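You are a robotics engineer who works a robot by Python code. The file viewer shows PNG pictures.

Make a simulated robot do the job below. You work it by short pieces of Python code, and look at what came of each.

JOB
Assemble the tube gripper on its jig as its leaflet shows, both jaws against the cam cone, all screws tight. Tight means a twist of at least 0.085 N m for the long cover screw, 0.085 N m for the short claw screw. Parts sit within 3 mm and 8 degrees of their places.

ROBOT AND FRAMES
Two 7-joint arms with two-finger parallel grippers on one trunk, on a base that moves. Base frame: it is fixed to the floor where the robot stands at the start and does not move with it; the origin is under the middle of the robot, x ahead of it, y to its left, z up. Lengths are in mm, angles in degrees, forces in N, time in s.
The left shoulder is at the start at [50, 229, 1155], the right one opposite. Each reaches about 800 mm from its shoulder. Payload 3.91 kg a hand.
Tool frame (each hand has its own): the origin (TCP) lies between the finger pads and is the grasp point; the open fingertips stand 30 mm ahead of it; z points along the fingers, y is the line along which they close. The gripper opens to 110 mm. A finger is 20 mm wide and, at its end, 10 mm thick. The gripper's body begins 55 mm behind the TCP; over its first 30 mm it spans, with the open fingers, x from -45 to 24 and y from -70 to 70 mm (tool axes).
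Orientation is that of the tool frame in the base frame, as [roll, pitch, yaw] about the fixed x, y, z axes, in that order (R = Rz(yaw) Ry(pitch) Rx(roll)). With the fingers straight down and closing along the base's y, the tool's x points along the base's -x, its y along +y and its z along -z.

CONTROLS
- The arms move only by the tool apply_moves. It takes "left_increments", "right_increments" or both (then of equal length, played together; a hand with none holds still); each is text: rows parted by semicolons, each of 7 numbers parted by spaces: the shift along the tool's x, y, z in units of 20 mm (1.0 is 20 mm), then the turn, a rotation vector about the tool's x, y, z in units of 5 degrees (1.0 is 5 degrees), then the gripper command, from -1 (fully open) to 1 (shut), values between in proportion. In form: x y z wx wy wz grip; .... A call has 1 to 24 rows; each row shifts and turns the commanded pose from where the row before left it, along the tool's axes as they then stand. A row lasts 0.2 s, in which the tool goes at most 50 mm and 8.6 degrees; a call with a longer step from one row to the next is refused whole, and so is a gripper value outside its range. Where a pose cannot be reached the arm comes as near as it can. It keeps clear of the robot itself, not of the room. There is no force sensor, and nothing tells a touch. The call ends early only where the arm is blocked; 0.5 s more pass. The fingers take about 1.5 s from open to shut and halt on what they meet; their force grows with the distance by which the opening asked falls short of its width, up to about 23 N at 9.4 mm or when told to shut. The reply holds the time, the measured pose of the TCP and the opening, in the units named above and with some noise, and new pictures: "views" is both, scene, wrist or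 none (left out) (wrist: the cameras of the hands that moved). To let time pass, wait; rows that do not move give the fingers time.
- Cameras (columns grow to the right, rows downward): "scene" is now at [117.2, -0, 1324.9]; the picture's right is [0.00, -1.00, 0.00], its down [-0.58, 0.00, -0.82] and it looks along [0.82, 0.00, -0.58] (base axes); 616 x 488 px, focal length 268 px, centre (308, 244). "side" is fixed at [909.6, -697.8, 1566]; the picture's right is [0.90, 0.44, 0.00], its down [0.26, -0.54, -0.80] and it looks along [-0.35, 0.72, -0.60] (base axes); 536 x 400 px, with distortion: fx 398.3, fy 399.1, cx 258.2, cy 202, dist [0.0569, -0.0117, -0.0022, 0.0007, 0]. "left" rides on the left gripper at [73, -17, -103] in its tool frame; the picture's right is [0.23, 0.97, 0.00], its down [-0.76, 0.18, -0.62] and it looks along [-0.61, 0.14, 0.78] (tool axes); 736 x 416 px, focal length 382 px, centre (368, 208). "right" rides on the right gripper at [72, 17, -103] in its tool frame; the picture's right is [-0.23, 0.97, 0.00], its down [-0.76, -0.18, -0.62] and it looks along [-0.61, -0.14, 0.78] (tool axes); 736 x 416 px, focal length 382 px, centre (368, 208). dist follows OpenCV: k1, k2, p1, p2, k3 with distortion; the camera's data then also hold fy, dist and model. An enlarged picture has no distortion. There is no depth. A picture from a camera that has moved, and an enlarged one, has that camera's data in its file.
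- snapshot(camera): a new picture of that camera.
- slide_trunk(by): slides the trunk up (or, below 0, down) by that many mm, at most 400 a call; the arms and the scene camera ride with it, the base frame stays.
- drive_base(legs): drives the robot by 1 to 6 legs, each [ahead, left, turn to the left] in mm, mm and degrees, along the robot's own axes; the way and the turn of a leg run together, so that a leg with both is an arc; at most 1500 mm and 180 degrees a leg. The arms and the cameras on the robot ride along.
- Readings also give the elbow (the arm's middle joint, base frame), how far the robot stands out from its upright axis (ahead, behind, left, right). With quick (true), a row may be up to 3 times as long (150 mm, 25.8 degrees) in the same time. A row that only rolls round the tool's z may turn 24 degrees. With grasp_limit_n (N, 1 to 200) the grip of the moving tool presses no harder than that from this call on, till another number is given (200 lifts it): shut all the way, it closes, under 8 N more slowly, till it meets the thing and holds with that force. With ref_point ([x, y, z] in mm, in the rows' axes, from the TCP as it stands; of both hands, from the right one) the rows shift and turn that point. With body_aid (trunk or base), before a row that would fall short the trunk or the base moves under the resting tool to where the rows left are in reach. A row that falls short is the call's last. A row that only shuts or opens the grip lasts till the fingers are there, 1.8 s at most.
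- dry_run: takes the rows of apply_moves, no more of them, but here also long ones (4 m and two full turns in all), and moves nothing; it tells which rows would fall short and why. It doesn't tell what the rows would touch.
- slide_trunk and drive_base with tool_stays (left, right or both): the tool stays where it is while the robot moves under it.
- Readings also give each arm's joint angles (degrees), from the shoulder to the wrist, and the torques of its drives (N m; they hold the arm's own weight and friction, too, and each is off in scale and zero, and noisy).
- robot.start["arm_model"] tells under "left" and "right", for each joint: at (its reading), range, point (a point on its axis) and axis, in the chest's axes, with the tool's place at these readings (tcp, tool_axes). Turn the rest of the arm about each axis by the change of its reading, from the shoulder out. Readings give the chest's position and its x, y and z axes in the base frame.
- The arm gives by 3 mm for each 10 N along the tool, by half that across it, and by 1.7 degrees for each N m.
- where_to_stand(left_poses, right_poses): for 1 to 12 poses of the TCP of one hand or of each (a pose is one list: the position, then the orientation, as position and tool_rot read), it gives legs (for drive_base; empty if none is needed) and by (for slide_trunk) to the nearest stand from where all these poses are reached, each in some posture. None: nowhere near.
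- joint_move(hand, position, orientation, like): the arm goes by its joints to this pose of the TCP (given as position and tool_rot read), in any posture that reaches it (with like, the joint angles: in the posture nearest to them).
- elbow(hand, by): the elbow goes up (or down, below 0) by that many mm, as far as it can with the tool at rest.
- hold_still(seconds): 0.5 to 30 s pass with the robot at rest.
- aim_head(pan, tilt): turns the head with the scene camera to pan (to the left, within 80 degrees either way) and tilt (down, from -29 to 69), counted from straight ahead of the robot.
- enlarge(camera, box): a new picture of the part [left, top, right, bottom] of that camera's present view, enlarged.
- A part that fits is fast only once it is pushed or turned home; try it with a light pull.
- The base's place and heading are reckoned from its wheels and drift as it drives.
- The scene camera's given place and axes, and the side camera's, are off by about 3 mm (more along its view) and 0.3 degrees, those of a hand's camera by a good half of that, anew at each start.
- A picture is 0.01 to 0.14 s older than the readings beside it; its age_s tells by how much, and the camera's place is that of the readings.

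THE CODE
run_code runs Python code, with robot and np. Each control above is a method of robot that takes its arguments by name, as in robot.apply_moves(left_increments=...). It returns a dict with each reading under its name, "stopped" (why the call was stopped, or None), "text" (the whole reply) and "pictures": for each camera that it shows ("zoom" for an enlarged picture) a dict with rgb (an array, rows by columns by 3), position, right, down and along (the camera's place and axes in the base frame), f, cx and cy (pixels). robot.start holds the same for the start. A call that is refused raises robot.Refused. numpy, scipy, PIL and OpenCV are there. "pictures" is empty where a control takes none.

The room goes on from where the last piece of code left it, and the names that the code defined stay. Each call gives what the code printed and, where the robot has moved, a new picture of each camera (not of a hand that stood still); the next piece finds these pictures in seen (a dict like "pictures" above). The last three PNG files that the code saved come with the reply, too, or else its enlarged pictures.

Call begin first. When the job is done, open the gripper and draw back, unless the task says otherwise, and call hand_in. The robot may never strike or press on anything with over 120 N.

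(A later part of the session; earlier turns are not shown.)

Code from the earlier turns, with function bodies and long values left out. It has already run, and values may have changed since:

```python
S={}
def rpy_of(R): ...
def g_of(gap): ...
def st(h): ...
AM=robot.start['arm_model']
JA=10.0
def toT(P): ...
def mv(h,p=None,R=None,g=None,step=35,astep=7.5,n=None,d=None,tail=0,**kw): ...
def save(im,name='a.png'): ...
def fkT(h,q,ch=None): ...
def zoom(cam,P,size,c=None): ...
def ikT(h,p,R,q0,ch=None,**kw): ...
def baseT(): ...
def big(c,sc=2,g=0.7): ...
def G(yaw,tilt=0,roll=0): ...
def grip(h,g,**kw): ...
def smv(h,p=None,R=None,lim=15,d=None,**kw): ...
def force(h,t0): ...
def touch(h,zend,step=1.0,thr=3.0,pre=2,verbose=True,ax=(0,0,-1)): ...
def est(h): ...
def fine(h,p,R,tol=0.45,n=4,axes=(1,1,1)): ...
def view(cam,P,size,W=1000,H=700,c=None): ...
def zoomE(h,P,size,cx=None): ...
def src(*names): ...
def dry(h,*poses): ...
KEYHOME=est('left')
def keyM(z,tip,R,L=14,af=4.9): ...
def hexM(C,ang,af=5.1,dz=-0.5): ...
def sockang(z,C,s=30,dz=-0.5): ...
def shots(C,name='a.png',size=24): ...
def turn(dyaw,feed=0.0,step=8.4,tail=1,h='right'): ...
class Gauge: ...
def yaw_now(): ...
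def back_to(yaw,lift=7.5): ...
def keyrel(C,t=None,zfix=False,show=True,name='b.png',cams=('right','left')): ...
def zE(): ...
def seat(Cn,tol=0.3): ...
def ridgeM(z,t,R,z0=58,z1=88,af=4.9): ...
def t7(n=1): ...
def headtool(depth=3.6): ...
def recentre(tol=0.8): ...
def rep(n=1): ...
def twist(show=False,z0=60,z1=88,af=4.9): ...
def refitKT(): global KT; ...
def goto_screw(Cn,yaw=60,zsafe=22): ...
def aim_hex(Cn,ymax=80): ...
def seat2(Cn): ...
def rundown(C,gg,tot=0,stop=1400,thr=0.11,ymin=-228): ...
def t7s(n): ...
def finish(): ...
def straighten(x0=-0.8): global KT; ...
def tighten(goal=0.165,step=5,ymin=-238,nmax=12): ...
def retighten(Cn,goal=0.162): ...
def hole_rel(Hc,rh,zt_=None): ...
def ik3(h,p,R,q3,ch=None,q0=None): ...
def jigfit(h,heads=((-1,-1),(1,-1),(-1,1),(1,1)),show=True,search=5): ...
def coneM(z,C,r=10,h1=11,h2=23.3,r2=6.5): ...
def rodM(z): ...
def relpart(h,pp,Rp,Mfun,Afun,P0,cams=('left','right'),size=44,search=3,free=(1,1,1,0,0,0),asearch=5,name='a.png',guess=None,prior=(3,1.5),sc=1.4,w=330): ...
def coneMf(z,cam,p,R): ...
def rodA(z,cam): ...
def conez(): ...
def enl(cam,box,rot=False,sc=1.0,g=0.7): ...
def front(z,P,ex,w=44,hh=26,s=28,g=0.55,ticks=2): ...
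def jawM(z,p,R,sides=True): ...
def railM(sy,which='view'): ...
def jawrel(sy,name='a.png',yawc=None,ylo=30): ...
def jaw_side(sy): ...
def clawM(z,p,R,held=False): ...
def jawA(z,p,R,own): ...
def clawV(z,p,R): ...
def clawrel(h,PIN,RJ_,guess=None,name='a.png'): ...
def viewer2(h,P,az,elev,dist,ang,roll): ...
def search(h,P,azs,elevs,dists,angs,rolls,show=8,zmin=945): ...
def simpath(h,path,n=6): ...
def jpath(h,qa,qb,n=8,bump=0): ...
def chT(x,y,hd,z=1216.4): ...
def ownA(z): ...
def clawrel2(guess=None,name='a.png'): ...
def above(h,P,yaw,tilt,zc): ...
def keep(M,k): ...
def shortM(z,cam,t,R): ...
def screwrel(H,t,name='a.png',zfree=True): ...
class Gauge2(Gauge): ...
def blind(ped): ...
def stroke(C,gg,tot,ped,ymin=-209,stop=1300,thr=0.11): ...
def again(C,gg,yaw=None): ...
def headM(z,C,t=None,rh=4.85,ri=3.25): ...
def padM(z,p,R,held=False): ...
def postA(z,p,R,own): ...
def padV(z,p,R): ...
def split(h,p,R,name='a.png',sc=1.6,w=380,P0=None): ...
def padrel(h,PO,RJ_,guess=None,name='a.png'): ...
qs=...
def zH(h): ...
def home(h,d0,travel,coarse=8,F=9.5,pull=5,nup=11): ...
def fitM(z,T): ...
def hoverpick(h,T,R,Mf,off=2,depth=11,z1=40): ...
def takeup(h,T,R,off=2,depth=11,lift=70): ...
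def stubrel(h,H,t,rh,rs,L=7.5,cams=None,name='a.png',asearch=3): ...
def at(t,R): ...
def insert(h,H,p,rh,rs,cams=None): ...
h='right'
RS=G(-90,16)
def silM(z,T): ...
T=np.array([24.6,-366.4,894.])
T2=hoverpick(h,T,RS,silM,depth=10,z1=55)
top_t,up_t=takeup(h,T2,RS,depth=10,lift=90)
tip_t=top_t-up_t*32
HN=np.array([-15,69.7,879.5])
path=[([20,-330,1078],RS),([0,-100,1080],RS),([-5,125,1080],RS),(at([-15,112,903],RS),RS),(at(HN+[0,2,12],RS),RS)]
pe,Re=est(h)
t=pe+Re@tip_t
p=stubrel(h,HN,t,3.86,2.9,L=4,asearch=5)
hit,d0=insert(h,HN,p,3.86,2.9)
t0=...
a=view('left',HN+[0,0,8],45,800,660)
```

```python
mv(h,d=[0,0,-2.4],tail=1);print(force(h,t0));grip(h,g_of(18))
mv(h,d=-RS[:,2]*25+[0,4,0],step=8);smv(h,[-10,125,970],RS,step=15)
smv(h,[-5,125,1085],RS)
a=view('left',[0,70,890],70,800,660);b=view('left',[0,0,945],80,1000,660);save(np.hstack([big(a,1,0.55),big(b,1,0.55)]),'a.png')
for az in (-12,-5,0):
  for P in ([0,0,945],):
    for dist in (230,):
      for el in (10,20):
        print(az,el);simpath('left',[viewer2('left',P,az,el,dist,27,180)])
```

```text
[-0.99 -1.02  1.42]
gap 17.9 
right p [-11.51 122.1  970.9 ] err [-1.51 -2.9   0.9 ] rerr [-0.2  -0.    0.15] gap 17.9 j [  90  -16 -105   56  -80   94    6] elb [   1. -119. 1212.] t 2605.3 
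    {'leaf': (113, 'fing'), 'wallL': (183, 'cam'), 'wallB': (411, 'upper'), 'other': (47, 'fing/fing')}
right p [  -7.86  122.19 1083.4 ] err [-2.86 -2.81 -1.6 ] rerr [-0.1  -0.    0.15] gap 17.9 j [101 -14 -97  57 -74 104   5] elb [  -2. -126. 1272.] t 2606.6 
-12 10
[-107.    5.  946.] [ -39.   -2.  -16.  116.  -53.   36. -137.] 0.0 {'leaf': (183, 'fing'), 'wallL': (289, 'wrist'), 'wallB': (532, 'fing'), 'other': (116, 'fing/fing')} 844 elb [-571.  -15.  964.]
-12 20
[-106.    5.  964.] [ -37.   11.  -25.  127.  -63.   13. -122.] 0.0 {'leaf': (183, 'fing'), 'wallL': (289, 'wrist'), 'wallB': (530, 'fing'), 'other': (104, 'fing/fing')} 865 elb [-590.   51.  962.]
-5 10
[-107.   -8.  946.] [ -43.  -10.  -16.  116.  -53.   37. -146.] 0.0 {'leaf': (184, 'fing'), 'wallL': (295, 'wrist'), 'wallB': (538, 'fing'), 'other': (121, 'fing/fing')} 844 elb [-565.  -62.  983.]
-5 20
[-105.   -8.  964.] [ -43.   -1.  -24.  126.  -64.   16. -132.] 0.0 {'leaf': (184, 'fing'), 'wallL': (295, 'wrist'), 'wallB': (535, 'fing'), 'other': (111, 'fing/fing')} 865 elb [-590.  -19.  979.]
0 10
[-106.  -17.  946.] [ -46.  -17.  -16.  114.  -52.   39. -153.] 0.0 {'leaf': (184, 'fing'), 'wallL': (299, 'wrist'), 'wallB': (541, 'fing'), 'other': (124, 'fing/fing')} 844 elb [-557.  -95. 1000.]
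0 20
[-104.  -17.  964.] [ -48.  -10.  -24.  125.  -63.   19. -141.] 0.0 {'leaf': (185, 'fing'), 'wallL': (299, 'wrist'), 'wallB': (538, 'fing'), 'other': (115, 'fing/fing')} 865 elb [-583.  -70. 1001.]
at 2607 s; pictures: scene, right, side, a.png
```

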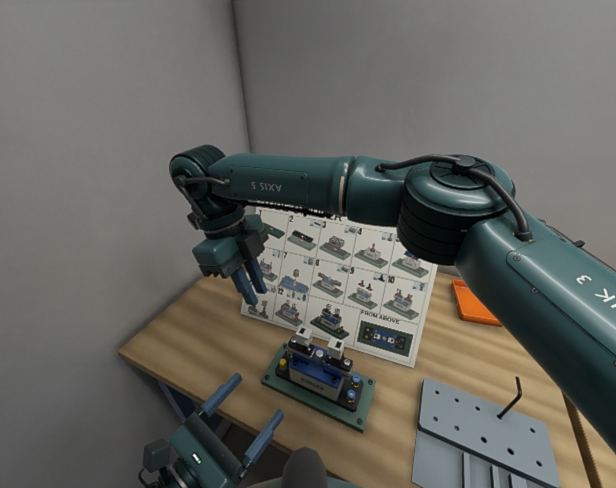

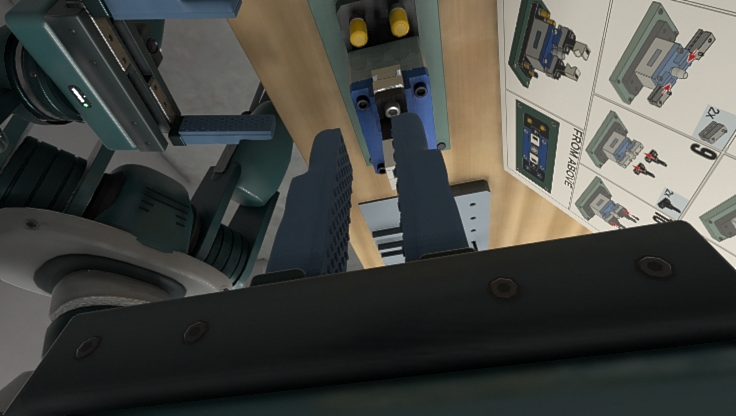

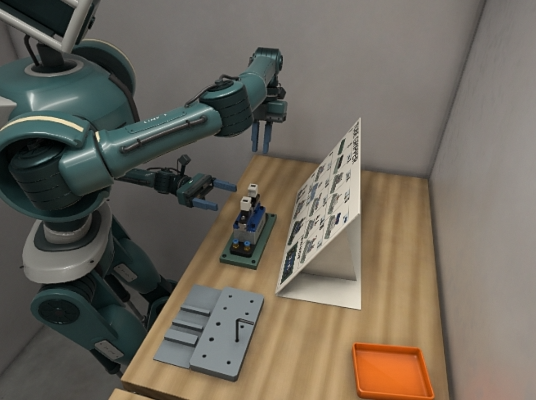

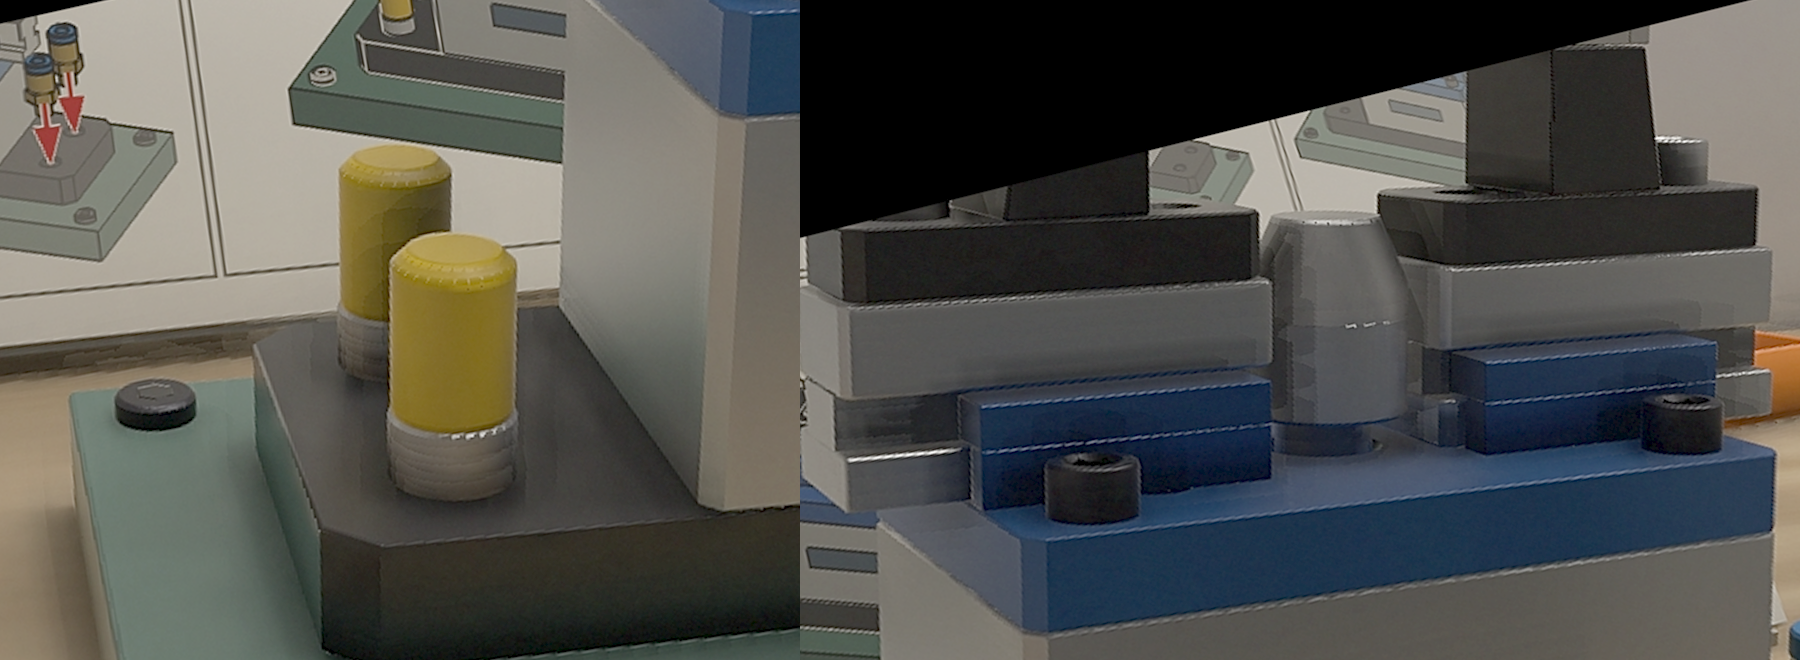

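```python
print(qs);print(KEYHOME if 'KEYHOME' in globals() else None)
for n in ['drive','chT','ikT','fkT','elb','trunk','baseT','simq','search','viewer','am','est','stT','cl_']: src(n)
print(baseT(),S['chest_position'] if 'chest_position' in S else [k for k in S])
```

```text
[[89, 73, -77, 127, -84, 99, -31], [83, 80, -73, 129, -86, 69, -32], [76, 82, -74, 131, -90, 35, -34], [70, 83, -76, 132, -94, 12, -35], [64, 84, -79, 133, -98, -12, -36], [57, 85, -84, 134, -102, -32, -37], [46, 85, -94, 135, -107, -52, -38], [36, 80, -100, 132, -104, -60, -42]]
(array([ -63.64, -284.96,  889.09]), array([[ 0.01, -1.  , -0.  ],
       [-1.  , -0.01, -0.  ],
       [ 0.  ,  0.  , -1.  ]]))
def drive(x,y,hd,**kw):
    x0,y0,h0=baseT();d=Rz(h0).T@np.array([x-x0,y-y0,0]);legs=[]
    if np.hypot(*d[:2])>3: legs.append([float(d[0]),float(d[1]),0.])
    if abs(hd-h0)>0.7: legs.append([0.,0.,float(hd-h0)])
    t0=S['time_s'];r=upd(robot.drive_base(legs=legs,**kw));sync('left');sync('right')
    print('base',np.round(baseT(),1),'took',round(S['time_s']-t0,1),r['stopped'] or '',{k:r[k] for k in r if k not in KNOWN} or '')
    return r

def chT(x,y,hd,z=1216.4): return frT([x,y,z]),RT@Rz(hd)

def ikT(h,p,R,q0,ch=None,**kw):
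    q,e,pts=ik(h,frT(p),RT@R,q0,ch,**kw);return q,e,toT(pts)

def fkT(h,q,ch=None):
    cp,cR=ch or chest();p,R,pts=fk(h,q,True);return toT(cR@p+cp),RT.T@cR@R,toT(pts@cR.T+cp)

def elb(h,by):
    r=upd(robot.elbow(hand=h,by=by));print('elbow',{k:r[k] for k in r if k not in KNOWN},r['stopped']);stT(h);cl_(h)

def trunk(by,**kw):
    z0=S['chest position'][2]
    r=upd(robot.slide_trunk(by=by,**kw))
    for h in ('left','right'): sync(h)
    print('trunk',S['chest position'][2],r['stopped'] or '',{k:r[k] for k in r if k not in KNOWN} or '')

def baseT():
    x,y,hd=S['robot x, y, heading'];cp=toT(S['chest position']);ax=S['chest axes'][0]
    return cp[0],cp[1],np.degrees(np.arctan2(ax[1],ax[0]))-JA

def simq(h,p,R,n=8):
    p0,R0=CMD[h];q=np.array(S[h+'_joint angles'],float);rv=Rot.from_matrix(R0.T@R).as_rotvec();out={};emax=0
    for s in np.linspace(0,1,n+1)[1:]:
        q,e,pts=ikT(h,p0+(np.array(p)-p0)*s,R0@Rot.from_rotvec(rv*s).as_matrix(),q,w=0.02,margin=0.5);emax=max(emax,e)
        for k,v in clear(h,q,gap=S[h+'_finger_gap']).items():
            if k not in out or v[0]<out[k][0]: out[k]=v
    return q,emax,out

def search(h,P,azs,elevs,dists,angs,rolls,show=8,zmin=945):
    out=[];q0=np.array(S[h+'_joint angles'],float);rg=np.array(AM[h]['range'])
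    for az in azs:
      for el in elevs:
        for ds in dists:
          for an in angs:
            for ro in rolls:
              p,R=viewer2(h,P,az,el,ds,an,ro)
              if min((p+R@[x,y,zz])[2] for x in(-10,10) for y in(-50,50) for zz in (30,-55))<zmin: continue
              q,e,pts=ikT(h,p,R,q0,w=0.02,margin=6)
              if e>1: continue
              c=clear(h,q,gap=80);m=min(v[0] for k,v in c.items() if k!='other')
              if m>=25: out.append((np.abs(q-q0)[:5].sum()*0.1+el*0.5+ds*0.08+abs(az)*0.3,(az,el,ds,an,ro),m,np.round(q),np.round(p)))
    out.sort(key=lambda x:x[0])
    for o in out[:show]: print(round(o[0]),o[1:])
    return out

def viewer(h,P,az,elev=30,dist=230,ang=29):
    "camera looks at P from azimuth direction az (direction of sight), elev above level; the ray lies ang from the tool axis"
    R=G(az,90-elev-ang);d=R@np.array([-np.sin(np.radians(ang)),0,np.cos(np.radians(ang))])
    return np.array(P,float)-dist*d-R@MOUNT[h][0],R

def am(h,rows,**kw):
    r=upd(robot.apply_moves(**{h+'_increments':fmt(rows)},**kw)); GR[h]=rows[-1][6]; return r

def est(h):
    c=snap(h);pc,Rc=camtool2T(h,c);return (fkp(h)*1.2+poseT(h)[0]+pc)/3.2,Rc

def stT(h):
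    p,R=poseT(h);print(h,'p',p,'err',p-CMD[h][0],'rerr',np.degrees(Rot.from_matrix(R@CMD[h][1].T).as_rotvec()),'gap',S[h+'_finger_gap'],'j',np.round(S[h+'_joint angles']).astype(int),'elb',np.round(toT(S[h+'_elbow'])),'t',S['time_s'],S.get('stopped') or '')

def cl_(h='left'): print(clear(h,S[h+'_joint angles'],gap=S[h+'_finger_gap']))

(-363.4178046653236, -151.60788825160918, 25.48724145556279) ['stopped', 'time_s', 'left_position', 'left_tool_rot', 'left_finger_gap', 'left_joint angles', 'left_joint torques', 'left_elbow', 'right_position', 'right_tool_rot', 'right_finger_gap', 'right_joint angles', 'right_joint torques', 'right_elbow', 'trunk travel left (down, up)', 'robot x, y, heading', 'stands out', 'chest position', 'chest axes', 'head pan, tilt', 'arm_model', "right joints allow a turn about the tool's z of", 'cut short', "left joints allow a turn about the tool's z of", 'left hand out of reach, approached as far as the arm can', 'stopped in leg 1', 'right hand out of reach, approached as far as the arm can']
at 2607 s; pictures: none, as the robot has not moved
```

```python
print('start in T',toT([0,0,0]),'JA',JA,S['stands out'],S['chest position'],S['trunk travel left (down, up)'])
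print(AM['left']['range'])
ch=chT(-352,-250,-10,S['chest position'][2])
for q in qs[:1]+[S['left_joint angles']]:
    p_,R_,pts=fkT('left',np.array(q,float),ch);print(np.round(p_),np.round(rpy_of(R_)),np.round(pts[3]),np.round(pts[5]))
qn=np.array([89,73,-77,127,-84,99,-31.])
for nm,(p_,R_) in {'home':KEYHOME,'home+100':(KEYHOME[0]+[0,0,100],KEYHOME[1]),'hand':([-21,-110,1035],G(90,-90)),'hand-':([-21,-60,1035],G(90,-90))}.items():
    for q0 in (qn,np.array(S['left_joint angles'],float)):
        q,e,pts=ikT('left',np.array(p_,float),R_,q0,ch,w=0.02,margin=3);print(nm,np.round(q),round(e,1),np.round(pts[3]),np.round(pts[5]))
qr=np.array([100,60,-95,120,-85,100,-60.])
for nm,(p_,R_) in {'key':([75,-317,946],G(0,-3.2)),'key+':([78,-317,1060],G(0,-3.2)),'cone':([0,0,1054],G(0)),'cone+':([0,0,1110],G(0)),'jaws':([0,0,995],G(0)),'hand':([-22,-130,1095],G(0))}.items():
    q,e,pts=ikT('right',np.array(p_,float),R_,qr,ch,w=0.02,margin=3);print(nm,np.round(q),round(e,1),np.round(pts[3]),np.round(pts[5]))
```

```text
start in T [-537.57   69.46    0.  ] JA 8.051859867184506 [524.0, 295.0, 356.0, 295.0] [203.4, -194.5, 1218.2] [-436.0, 67.0]
[[-66.0, 170.0], [-23.0, 147.0], [-147.0, 147.0], [2.0, 144.0], [-164.0, 164.0], [-115.0, 115.0], [-172.0, 172.0]]
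[  44.  -25. 1084.] [-179.   -0.  -95.] [-105.  234. 1221.] [  40.  -24. 1274.]
[ -20. -206.  917.] [ -3. -86. 136.] [-413.   64.  964.] [-149.  -68.  903.]
home [  63.   20.  -92.  118. -118.   91.   18.] 0.0 [  12.    7. 1080.] [ -63. -284. 1079.]
home [  49.   19.  -80.  118.   53. -103. -169.] 0.0 [ -24.    9. 1024.] [ -63. -284. 1079.]
home+100 [  78.   19.  -87.  124. -101.   95.   24.] 0.0 [  39.   -3. 1154.] [ -63. -284. 1179.]
home+100 [  60.   16.  -72.  124.   69. -112. -161.] 0.0 [  10.  -13. 1072.] [ -63. -284. 1179.]
hand [  59.   88.  -99.  124.    9.   48. -136.] 0.0 [-187.  268. 1201.] [ -21.   80. 1035.]
hand [-28.  55.   8. 124. -38.  57. -91.] 0.0 [-281.  230. 1054.] [ -21.   80. 1035.]
hand- [  73.   94. -113.  119.    5.   58. -133.] 0.0 [-217.  274. 1212.] [ -21.  130. 1035.]
hand- [-35.  54.  19. 119. -34.  67. -93.] 0.0 [-303.  232. 1062.] [ -21.  130. 1035.]
key [  84.   12.  -97.   88.  -93.   83. -114.] 0.0 [ -50. -581. 1183.] [  86. -317. 1136.]
key+ [  94.   12.  -89.   89.  -83.   93. -113.] 0.0 [ -49. -584. 1239.] [  89. -317. 1250.]
cone [ 94. -20. -90.  78. -88.  71. -92.] 75.8 [ -41. -411. 1236.] [ -11. -111. 1235.]
cone+ [106. -20. -90.  77. -76.  70. -93.] 75.4 [ -51. -409. 1295.] [ -14. -111. 1291.]
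jaws [  81.  -20.  -90.   78. -101.   73.  -92.] 75.7 [ -44. -410. 1172.] [ -12. -111. 1175.]
hand [ 99. -16. -85.  83. -82.  93. -90.] 0.0 [ -40. -430. 1266.] [ -22. -130. 1285.]
at 2607 s; pictures: none, as the robot has not moved
```

```python
RK=G(-5,-3.2);PK=np.array([78,-318,946.])
path=[([0,-100,1085],RS),([60,-280,1060],G(-45)),(PK-RK[:,2]*60,RK),(PK,RK),(PK-RK[:,2]*60,RK),([70,-300,1120],G(0)),([0,0,1120],G(0)),([0,0,1050],G(0))]
simpath(h,path);dry(h,*path)
```

```text
[   0 -100 1085] [105.  28. -97. 114. -72. 100.  20.] 0.0 {'leaf': (166, 'fing'), 'wallL': (220, 'cam'), 'wallB': (329, 'upper'), 'other': (144, 'fing/fing')} 1053 elb [  83. -336. 1288.]
[  60 -280 1060] [102.  78. -96. 131. -84.  93. -56.] 0.0 {'leaf': (142, 'fing'), 'wallL': (440, 'cam'), 'wallB': (330, 'upper'), 'other': (215, 'fing/fing')} 1027 elb [ -16. -571. 1234.]
[  81. -318. 1006.] [  96.   83. -101.  126.  -89.   86. -107.] 0.0 {'leaf': (147, 'body'), 'wallL': (639, 'cam'), 'wallB': (329, 'wrist'), 'other': (335, 'cam/fing')} 973 elb [ -38. -589. 1220.]
[  78. -318.  946.] [  89.   82. -106.  124.  -97.   77. -106.] 0.0 {'leaf': (128, 'body'), 'wallL': (697, 'body'), 'wallB': (330, 'wrist'), 'other': (334, 'cam/fing')} 913 elb [ -32. -584. 1211.]
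[  81. -318. 1006.] [  96.   83. -101.  126.  -89.   86. -107.] 0.0 {'leaf': (131, 'body'), 'wallL': (697, 'body'), 'wallB': (329, 'wrist'), 'other': (338, 'body/fing')} 923 elb [ -38. -589. 1220.]
[  70 -300 1120] [ 108.   79.  -90.  127.  -76.  102. -105.] 0.0 {'leaf': (154, 'back'), 'wallL': (680, 'body'), 'wallB': (333, 'wrist'), 'other': (348, 'upper/upper')} 992 elb [ -25. -577. 1242.]
[   0    0 1120] [106.  20. -91. 103. -75.  91. -72.] 0.0 {'leaf': (167, 'fing'), 'wallL': (380, 'body'), 'wallB': (331, 'upper'), 'other': (188, 'fing/fing')} 1087 elb [  77. -291. 1299.]
[   0    0 1050] [ 99.  20. -96. 105. -82.  85. -70.] 0.0 {'leaf': (161, 'fing'), 'wallL': (380, 'body'), 'wallB': (329, 'upper'), 'other': (132, 'fing/fing')} 1017 elb [  83. -288. 1265.]
every row is in reach
at 2607 s; pictures: scene, side
```

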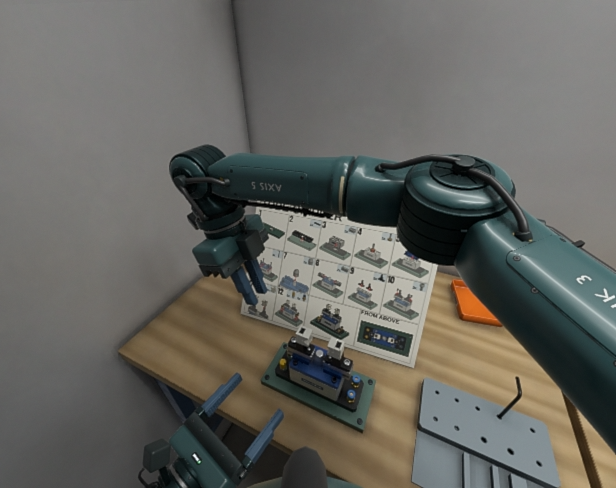

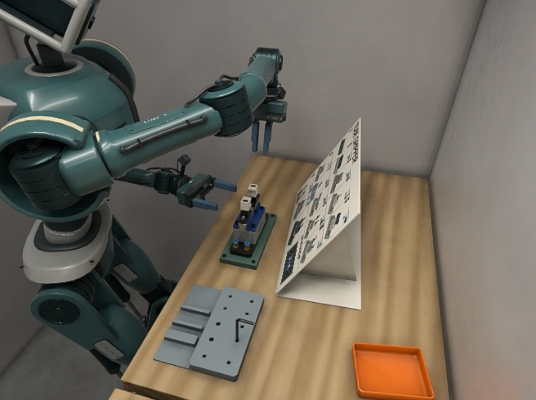

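```python
smv(h,[-5,60,1085],G(-45,8),g=-1);smv(h,[-25,0,1060],G(0),tail=2)
off=jigfit(h);print(off)
z=zoomE(h,[0,0,948],45);z2=zoomE(h,[0,0,980],110)
save(big(z,2,0.55),'a.png');save(big(z2,2,0.55),'b.png')
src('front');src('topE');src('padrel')
```

```text
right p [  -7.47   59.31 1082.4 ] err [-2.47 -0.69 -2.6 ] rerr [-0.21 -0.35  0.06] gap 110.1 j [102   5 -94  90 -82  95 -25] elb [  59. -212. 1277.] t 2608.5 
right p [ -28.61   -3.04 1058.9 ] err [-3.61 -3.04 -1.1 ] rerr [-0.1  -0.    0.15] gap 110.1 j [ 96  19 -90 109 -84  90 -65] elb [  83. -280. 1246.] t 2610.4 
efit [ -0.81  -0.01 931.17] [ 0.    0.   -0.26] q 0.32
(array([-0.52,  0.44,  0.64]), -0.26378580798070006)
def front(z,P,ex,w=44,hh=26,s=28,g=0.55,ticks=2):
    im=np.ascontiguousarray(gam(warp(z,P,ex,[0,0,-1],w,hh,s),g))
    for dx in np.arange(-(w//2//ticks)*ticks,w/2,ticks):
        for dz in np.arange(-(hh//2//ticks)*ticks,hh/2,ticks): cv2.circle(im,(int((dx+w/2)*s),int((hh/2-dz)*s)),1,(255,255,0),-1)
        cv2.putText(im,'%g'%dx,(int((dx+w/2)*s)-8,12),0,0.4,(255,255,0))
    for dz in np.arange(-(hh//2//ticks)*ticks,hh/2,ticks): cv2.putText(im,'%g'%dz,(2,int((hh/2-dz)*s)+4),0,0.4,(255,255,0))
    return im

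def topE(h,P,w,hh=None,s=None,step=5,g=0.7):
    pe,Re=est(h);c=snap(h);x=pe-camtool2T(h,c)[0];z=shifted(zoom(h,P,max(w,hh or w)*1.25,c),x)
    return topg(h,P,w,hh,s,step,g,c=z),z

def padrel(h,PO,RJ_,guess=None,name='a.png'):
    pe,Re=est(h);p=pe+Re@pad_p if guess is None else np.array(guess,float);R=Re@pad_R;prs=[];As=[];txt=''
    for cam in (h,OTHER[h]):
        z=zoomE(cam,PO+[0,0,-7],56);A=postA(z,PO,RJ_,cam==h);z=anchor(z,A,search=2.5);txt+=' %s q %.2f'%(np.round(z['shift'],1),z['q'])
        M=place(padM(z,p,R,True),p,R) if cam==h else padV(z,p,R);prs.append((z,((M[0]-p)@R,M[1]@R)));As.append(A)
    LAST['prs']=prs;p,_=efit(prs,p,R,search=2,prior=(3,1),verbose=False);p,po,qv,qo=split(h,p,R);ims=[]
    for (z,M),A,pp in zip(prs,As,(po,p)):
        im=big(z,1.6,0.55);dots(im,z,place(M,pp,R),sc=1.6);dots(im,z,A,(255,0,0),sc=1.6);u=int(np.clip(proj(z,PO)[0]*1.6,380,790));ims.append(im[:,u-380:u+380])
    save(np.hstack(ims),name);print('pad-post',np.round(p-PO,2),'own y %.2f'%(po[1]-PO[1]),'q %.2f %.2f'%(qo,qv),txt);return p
at 2610 s; pictures: scene, right, side, a.png, b.png
```

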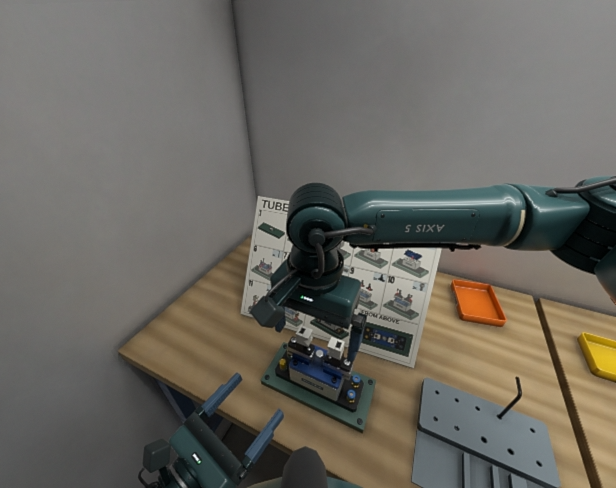

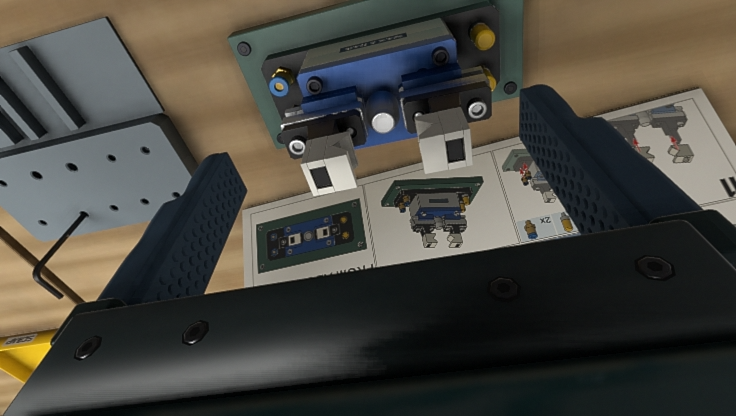

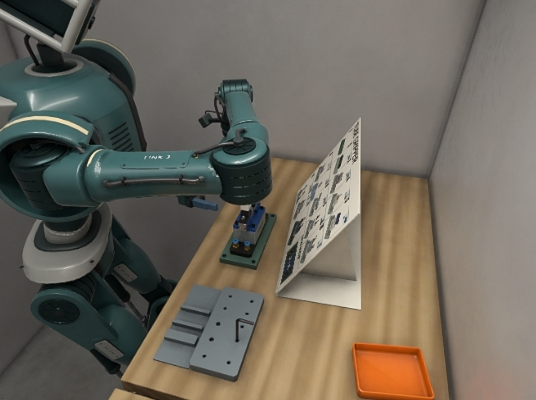

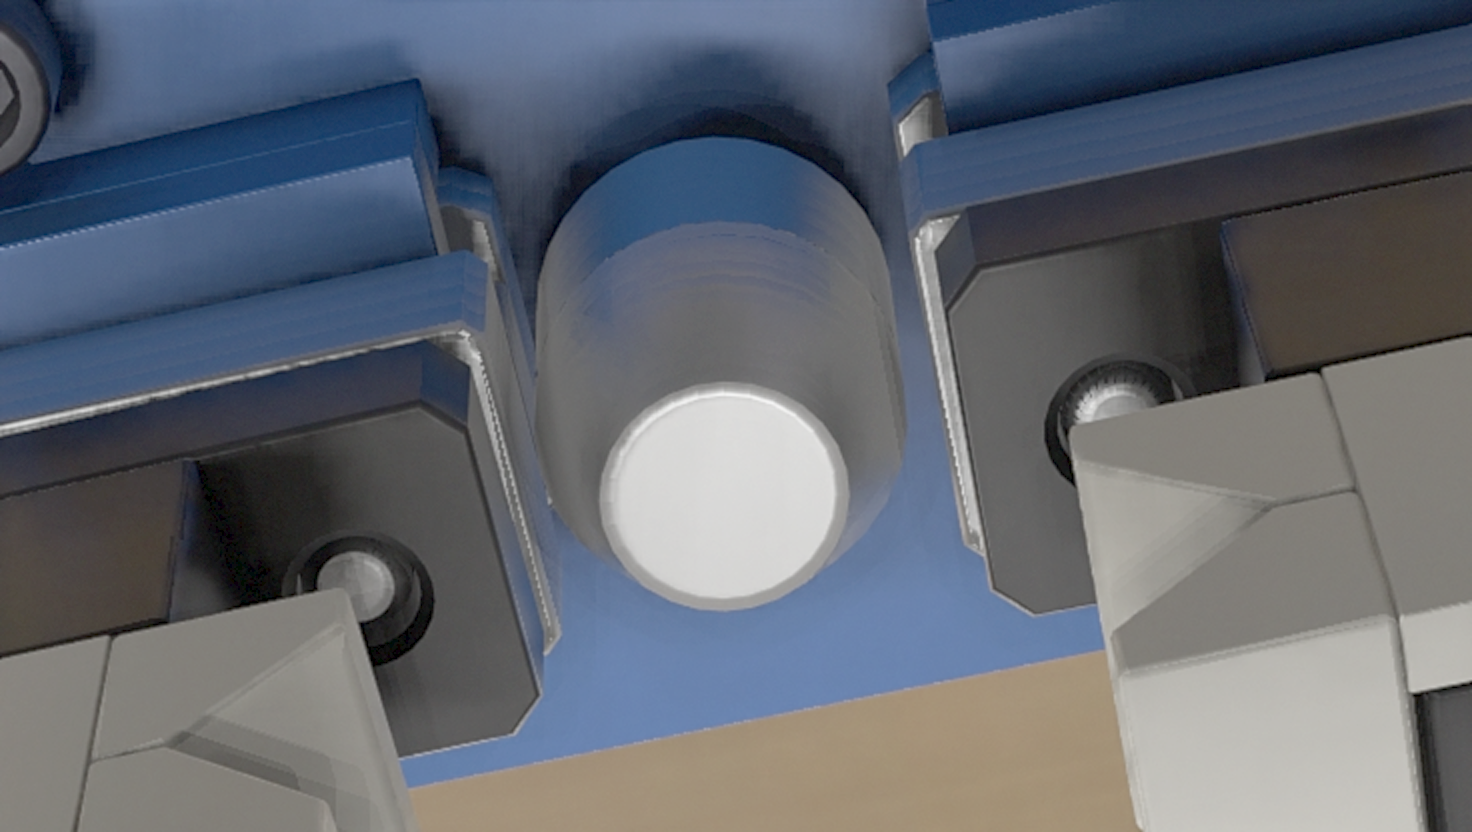

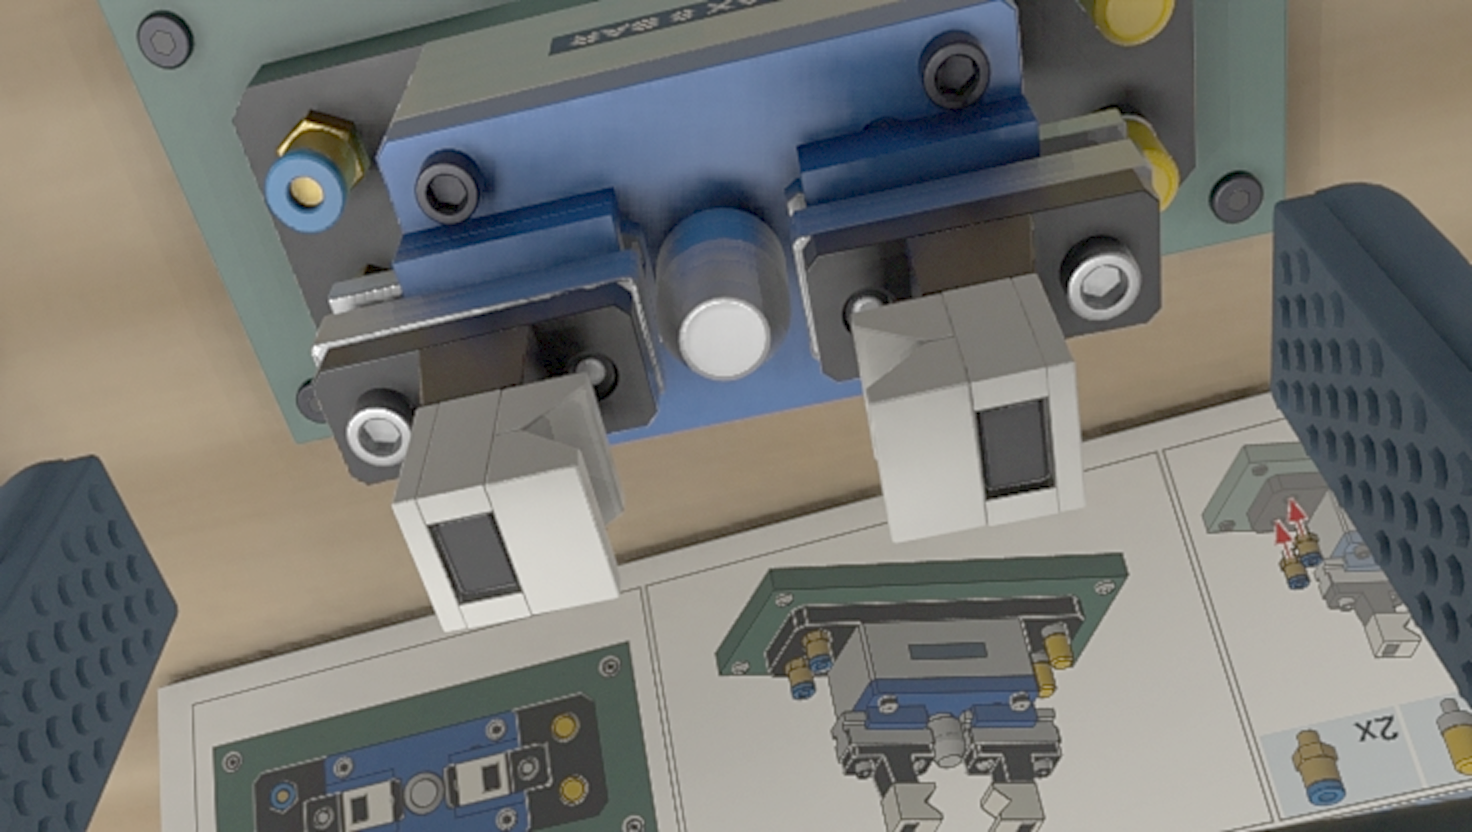

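```python
R9=G(-90)
path=[([-5,60,1070],G(-45)),([0,85,1060],R9),([0,85,968],R9),([0,68,968],R9),([0,85,1060],R9),([0,-85,1060],R9),([0,-85,968],R9),([0,-68,968],R9)]
simpath(h,path)
lb=zoom('left',[0,40,942],70)
smv(h,*path[0],g=1);smv(h,*path[1],tail=3);smv(h,[1.5,86,990],R9,step=20);mv(h,[1.5,86,968],step=10,tail=2);fine(h,[0,82,968],R9,tol=0.8,n=2)
a=view('left',[0,55,945],60,900,660);b=zoomE(h,[0,62,945],50);save(np.hstack([big(a,1,0.55),big(b,660/416,0.55)[:,200:1000]]))
```

```text
[  -5   60 1070] [ 98.   9. -91.  92. -82.  90. -27.] 0.0 {'leaf': (133, 'fing'), 'wallL': (286, 'cam'), 'wallB': (330, 'upper'), 'other': (121, 'fing/fing')} 1029 elb [  70. -231. 1259.]
[   0   85 1060] [ 98.   5. -94.  85. -82.  88.  15.] 0.0 {'leaf': (109, 'fing'), 'wallL': (250, 'cam'), 'wallB': (344, 'upper'), 'other': (106, 'fing/fing')} 1027 elb [  60. -209. 1260.]
[  0  85 968] [  90.    4. -101.   84.  -89.   79.   16.] 0.0 {'leaf': (64, 'fing'), 'wallL': (250, 'cam'), 'wallB': (350, 'upper'), 'other': (31, 'fing/fing')} 935 elb [  61. -204. 1213.]
[  0  68 968] [  90.    7. -101.   89.  -90.   79.   17.] 0.0 {'leaf': (65, 'fing'), 'wallL': (253, 'cam'), 'wallB': (344, 'upper'), 'other': (33, 'fing/fing')} 935 elb [  68. -219. 1215.]
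[   0   85 1060] [ 98.   5. -94.  85. -82.  88.  15.] 0.0 {'leaf': (73, 'fing'), 'wallL': (250, 'cam'), 'wallB': (345, 'upper'), 'other': (50, 'fing/fing')} 950 elb [  60. -209. 1260.]
[   0  -85 1060] [100.  36. -94. 121. -82.  87.  20.] 0.0 {'leaf': (111, 'fing'), 'wallL': (278, 'cam'), 'wallB': (325, 'upper'), 'other': (107, 'fing/fing')} 1027 elb [  86. -373. 1263.]
[  0 -85 968] [  91.   35. -103.  120.  -96.   79.   22.] 0.0 {'leaf': (74, 'fing'), 'wallL': (420, 'cam'), 'wallB': (323, 'upper'), 'other': (98, 'fing/fing')} 935 elb [  89. -366. 1216.]
[  0 -68 968] [  90.   31. -102.  117.  -95.   79.   22.] 0.0 {'leaf': (73, 'fing'), 'wallL': (403, 'cam'), 'wallB': (321, 'upper'), 'other': (84, 'fing/fing')} 935 elb [  91. -349. 1216.]
right p [  -6.35   57.24 1067.5 ] err [-1.35 -2.76 -2.5 ] rerr [-0.07  0.07  0.05] gap 0.0 j [ 98   9 -92  92 -82  89 -27] elb [  69. -232. 1263.] t 2612.3 
right p [  -1.37   83.8  1056.6 ] err [-1.37 -1.2  -3.4 ] rerr [-0.1   0.1   0.05] gap 0.0 j [ 98   5 -94  85 -82  87  16] elb [  59. -210. 1259.] t 2614.2 
right p [ -0.27  83.75 989.1 ] err [-1.77 -2.25 -0.9 ] rerr [-0.1   0.1   0.15] gap 0.0 j [ 91   4 -99  85 -88  81  16] elb [  59. -207. 1222.] t 2615.5 
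fine right err [-0.13 -0.34  0.52] [-0.1   0.03  0.1 ]
at 2617 s; pictures: scene, right, side, a.png
```

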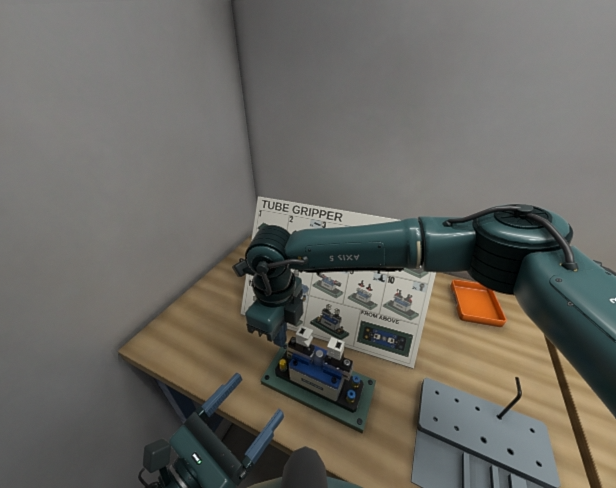

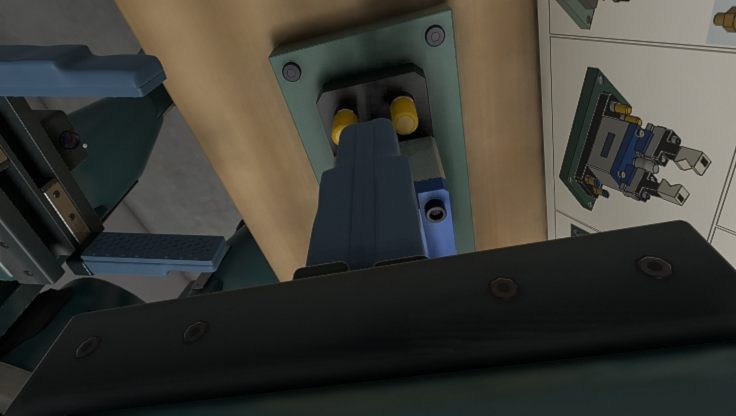

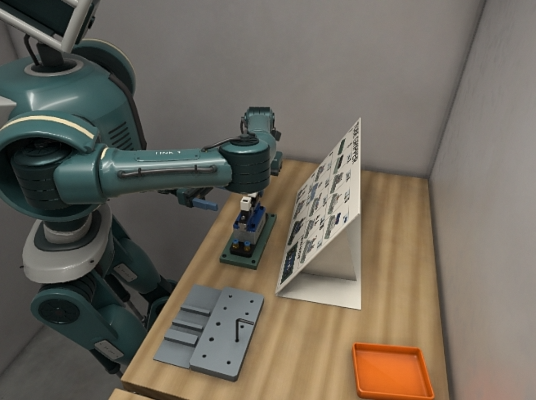

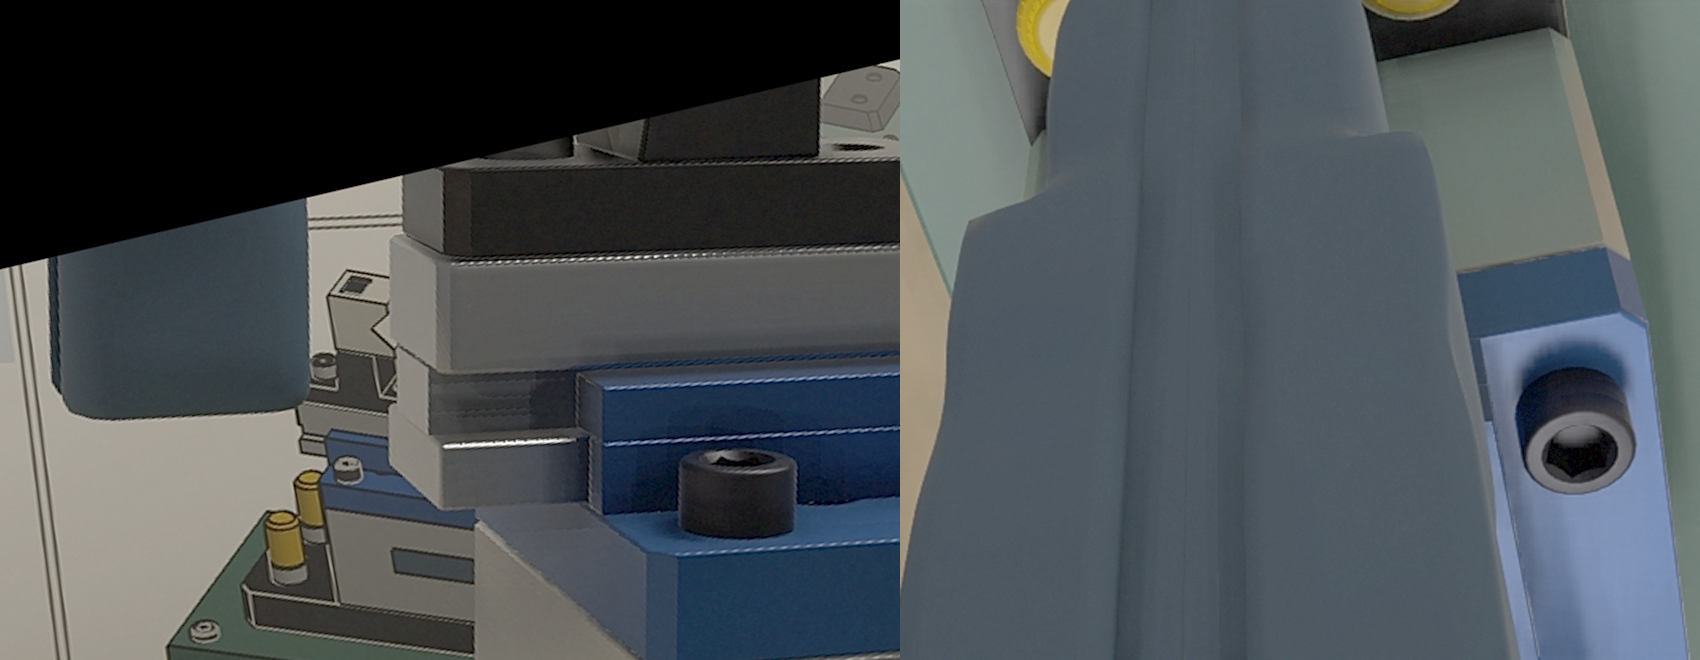

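```python
mv(h,d=[0,-7,0],step=4,tail=1)
hit=touch(h,10,step=0.7,thr=4.0,ax=(0,-1,0))
b=view('left',[0,55,945],60,900,660);print(est(h)[0])
save(np.vstack([big(a,1,0.55)[150:560],big(b,1,0.55)[150:560]]))
```

```text
touch True cmd [  2.06  67.56 970.78] fk [  0.71  67.39 968.79] F [1.2 1.2 0.5 0.8 0.9 1.  1.3 1.8 2.8 5.  4.1 7.7]
[  0.57  67.66 968.82]
at 2624 s; pictures: scene, right, side, a.png
```

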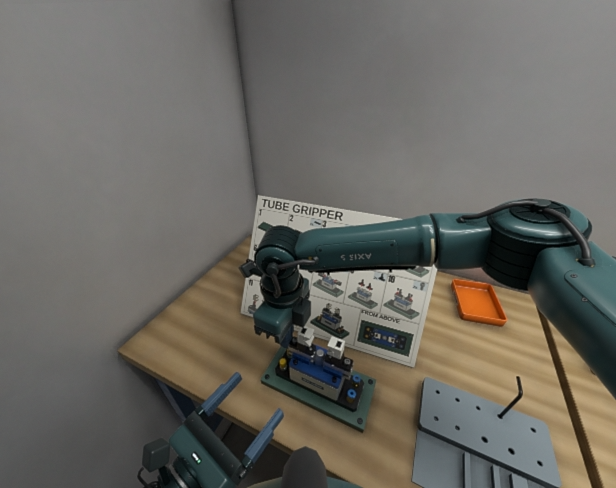

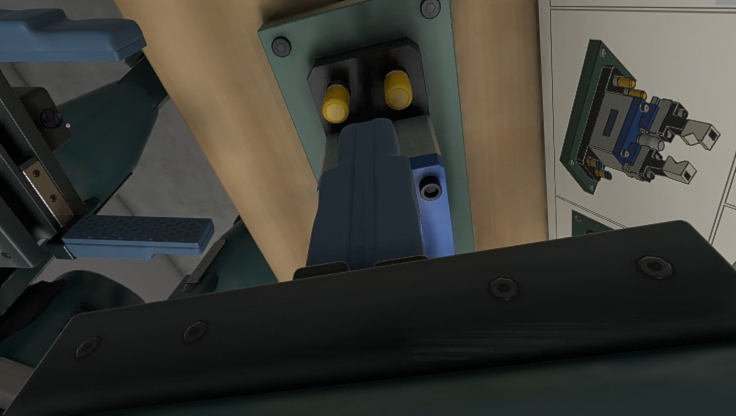

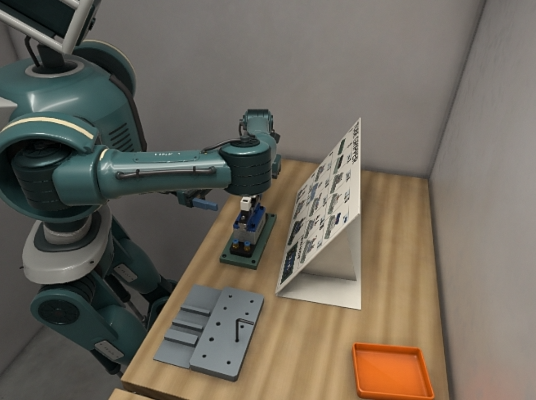

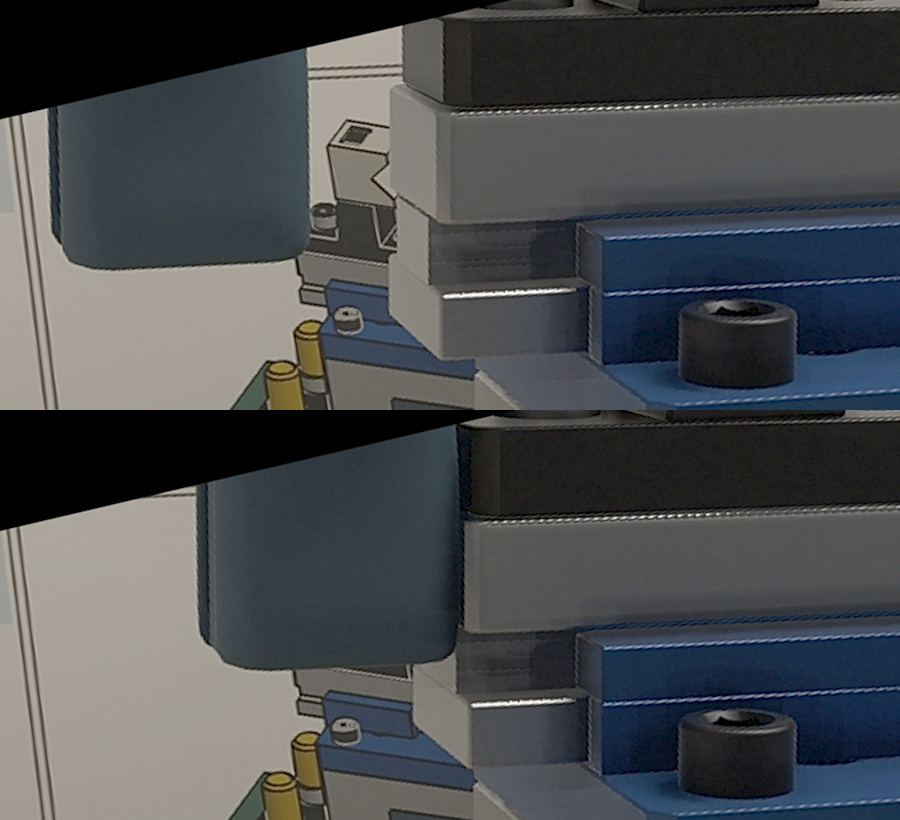

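```python
mv(h,d=[0,4,0],step=1.5);mv(h,d=[0,12,0],step=6)
c=view('left',[0,55,945],60,900,660)
smv(h,[0,85,1062],R9,step=25);smv(h,[-15,30,1062],G(-45),g=-1);smv(h,[-25,-15,1060],G(0),tail=2)
z3=zoomE(h,[0,0,948],45)
save(big(z3,2,0.55),'a.png');save(np.vstack([big(b,1,0.55)[150:560],big(c,1,0.55)[150:560]]),'b.png')
```

```text
right p [  -2.15   83.31 1060.8 ] err [-2.15 -1.69 -1.2 ] rerr [-0.1   0.1   0.05] gap 0.0 j [ 99   5 -94  85 -81  87  15] elb [  59. -212. 1260.] t 2626.8 
right p [ -16.16   28.53 1060.2 ] err [-1.16 -1.47 -1.8 ] rerr [-0.28 -0.    0.45] gap 110.0 j [ 98  14 -92 100 -83  89 -24] elb [  78. -258. 1255.] t 2628.5 
right p [ -27.47  -17.14 1058.2 ] err [-2.47 -2.14 -1.8 ] rerr [-0.   -0.    0.05] gap 110.0 j [ 97  22 -91 112 -83  89 -64] elb [  84. -298. 1251.] t 2630.4
at 2630 s; pictures: scene, right, side, a.png, b.png
```

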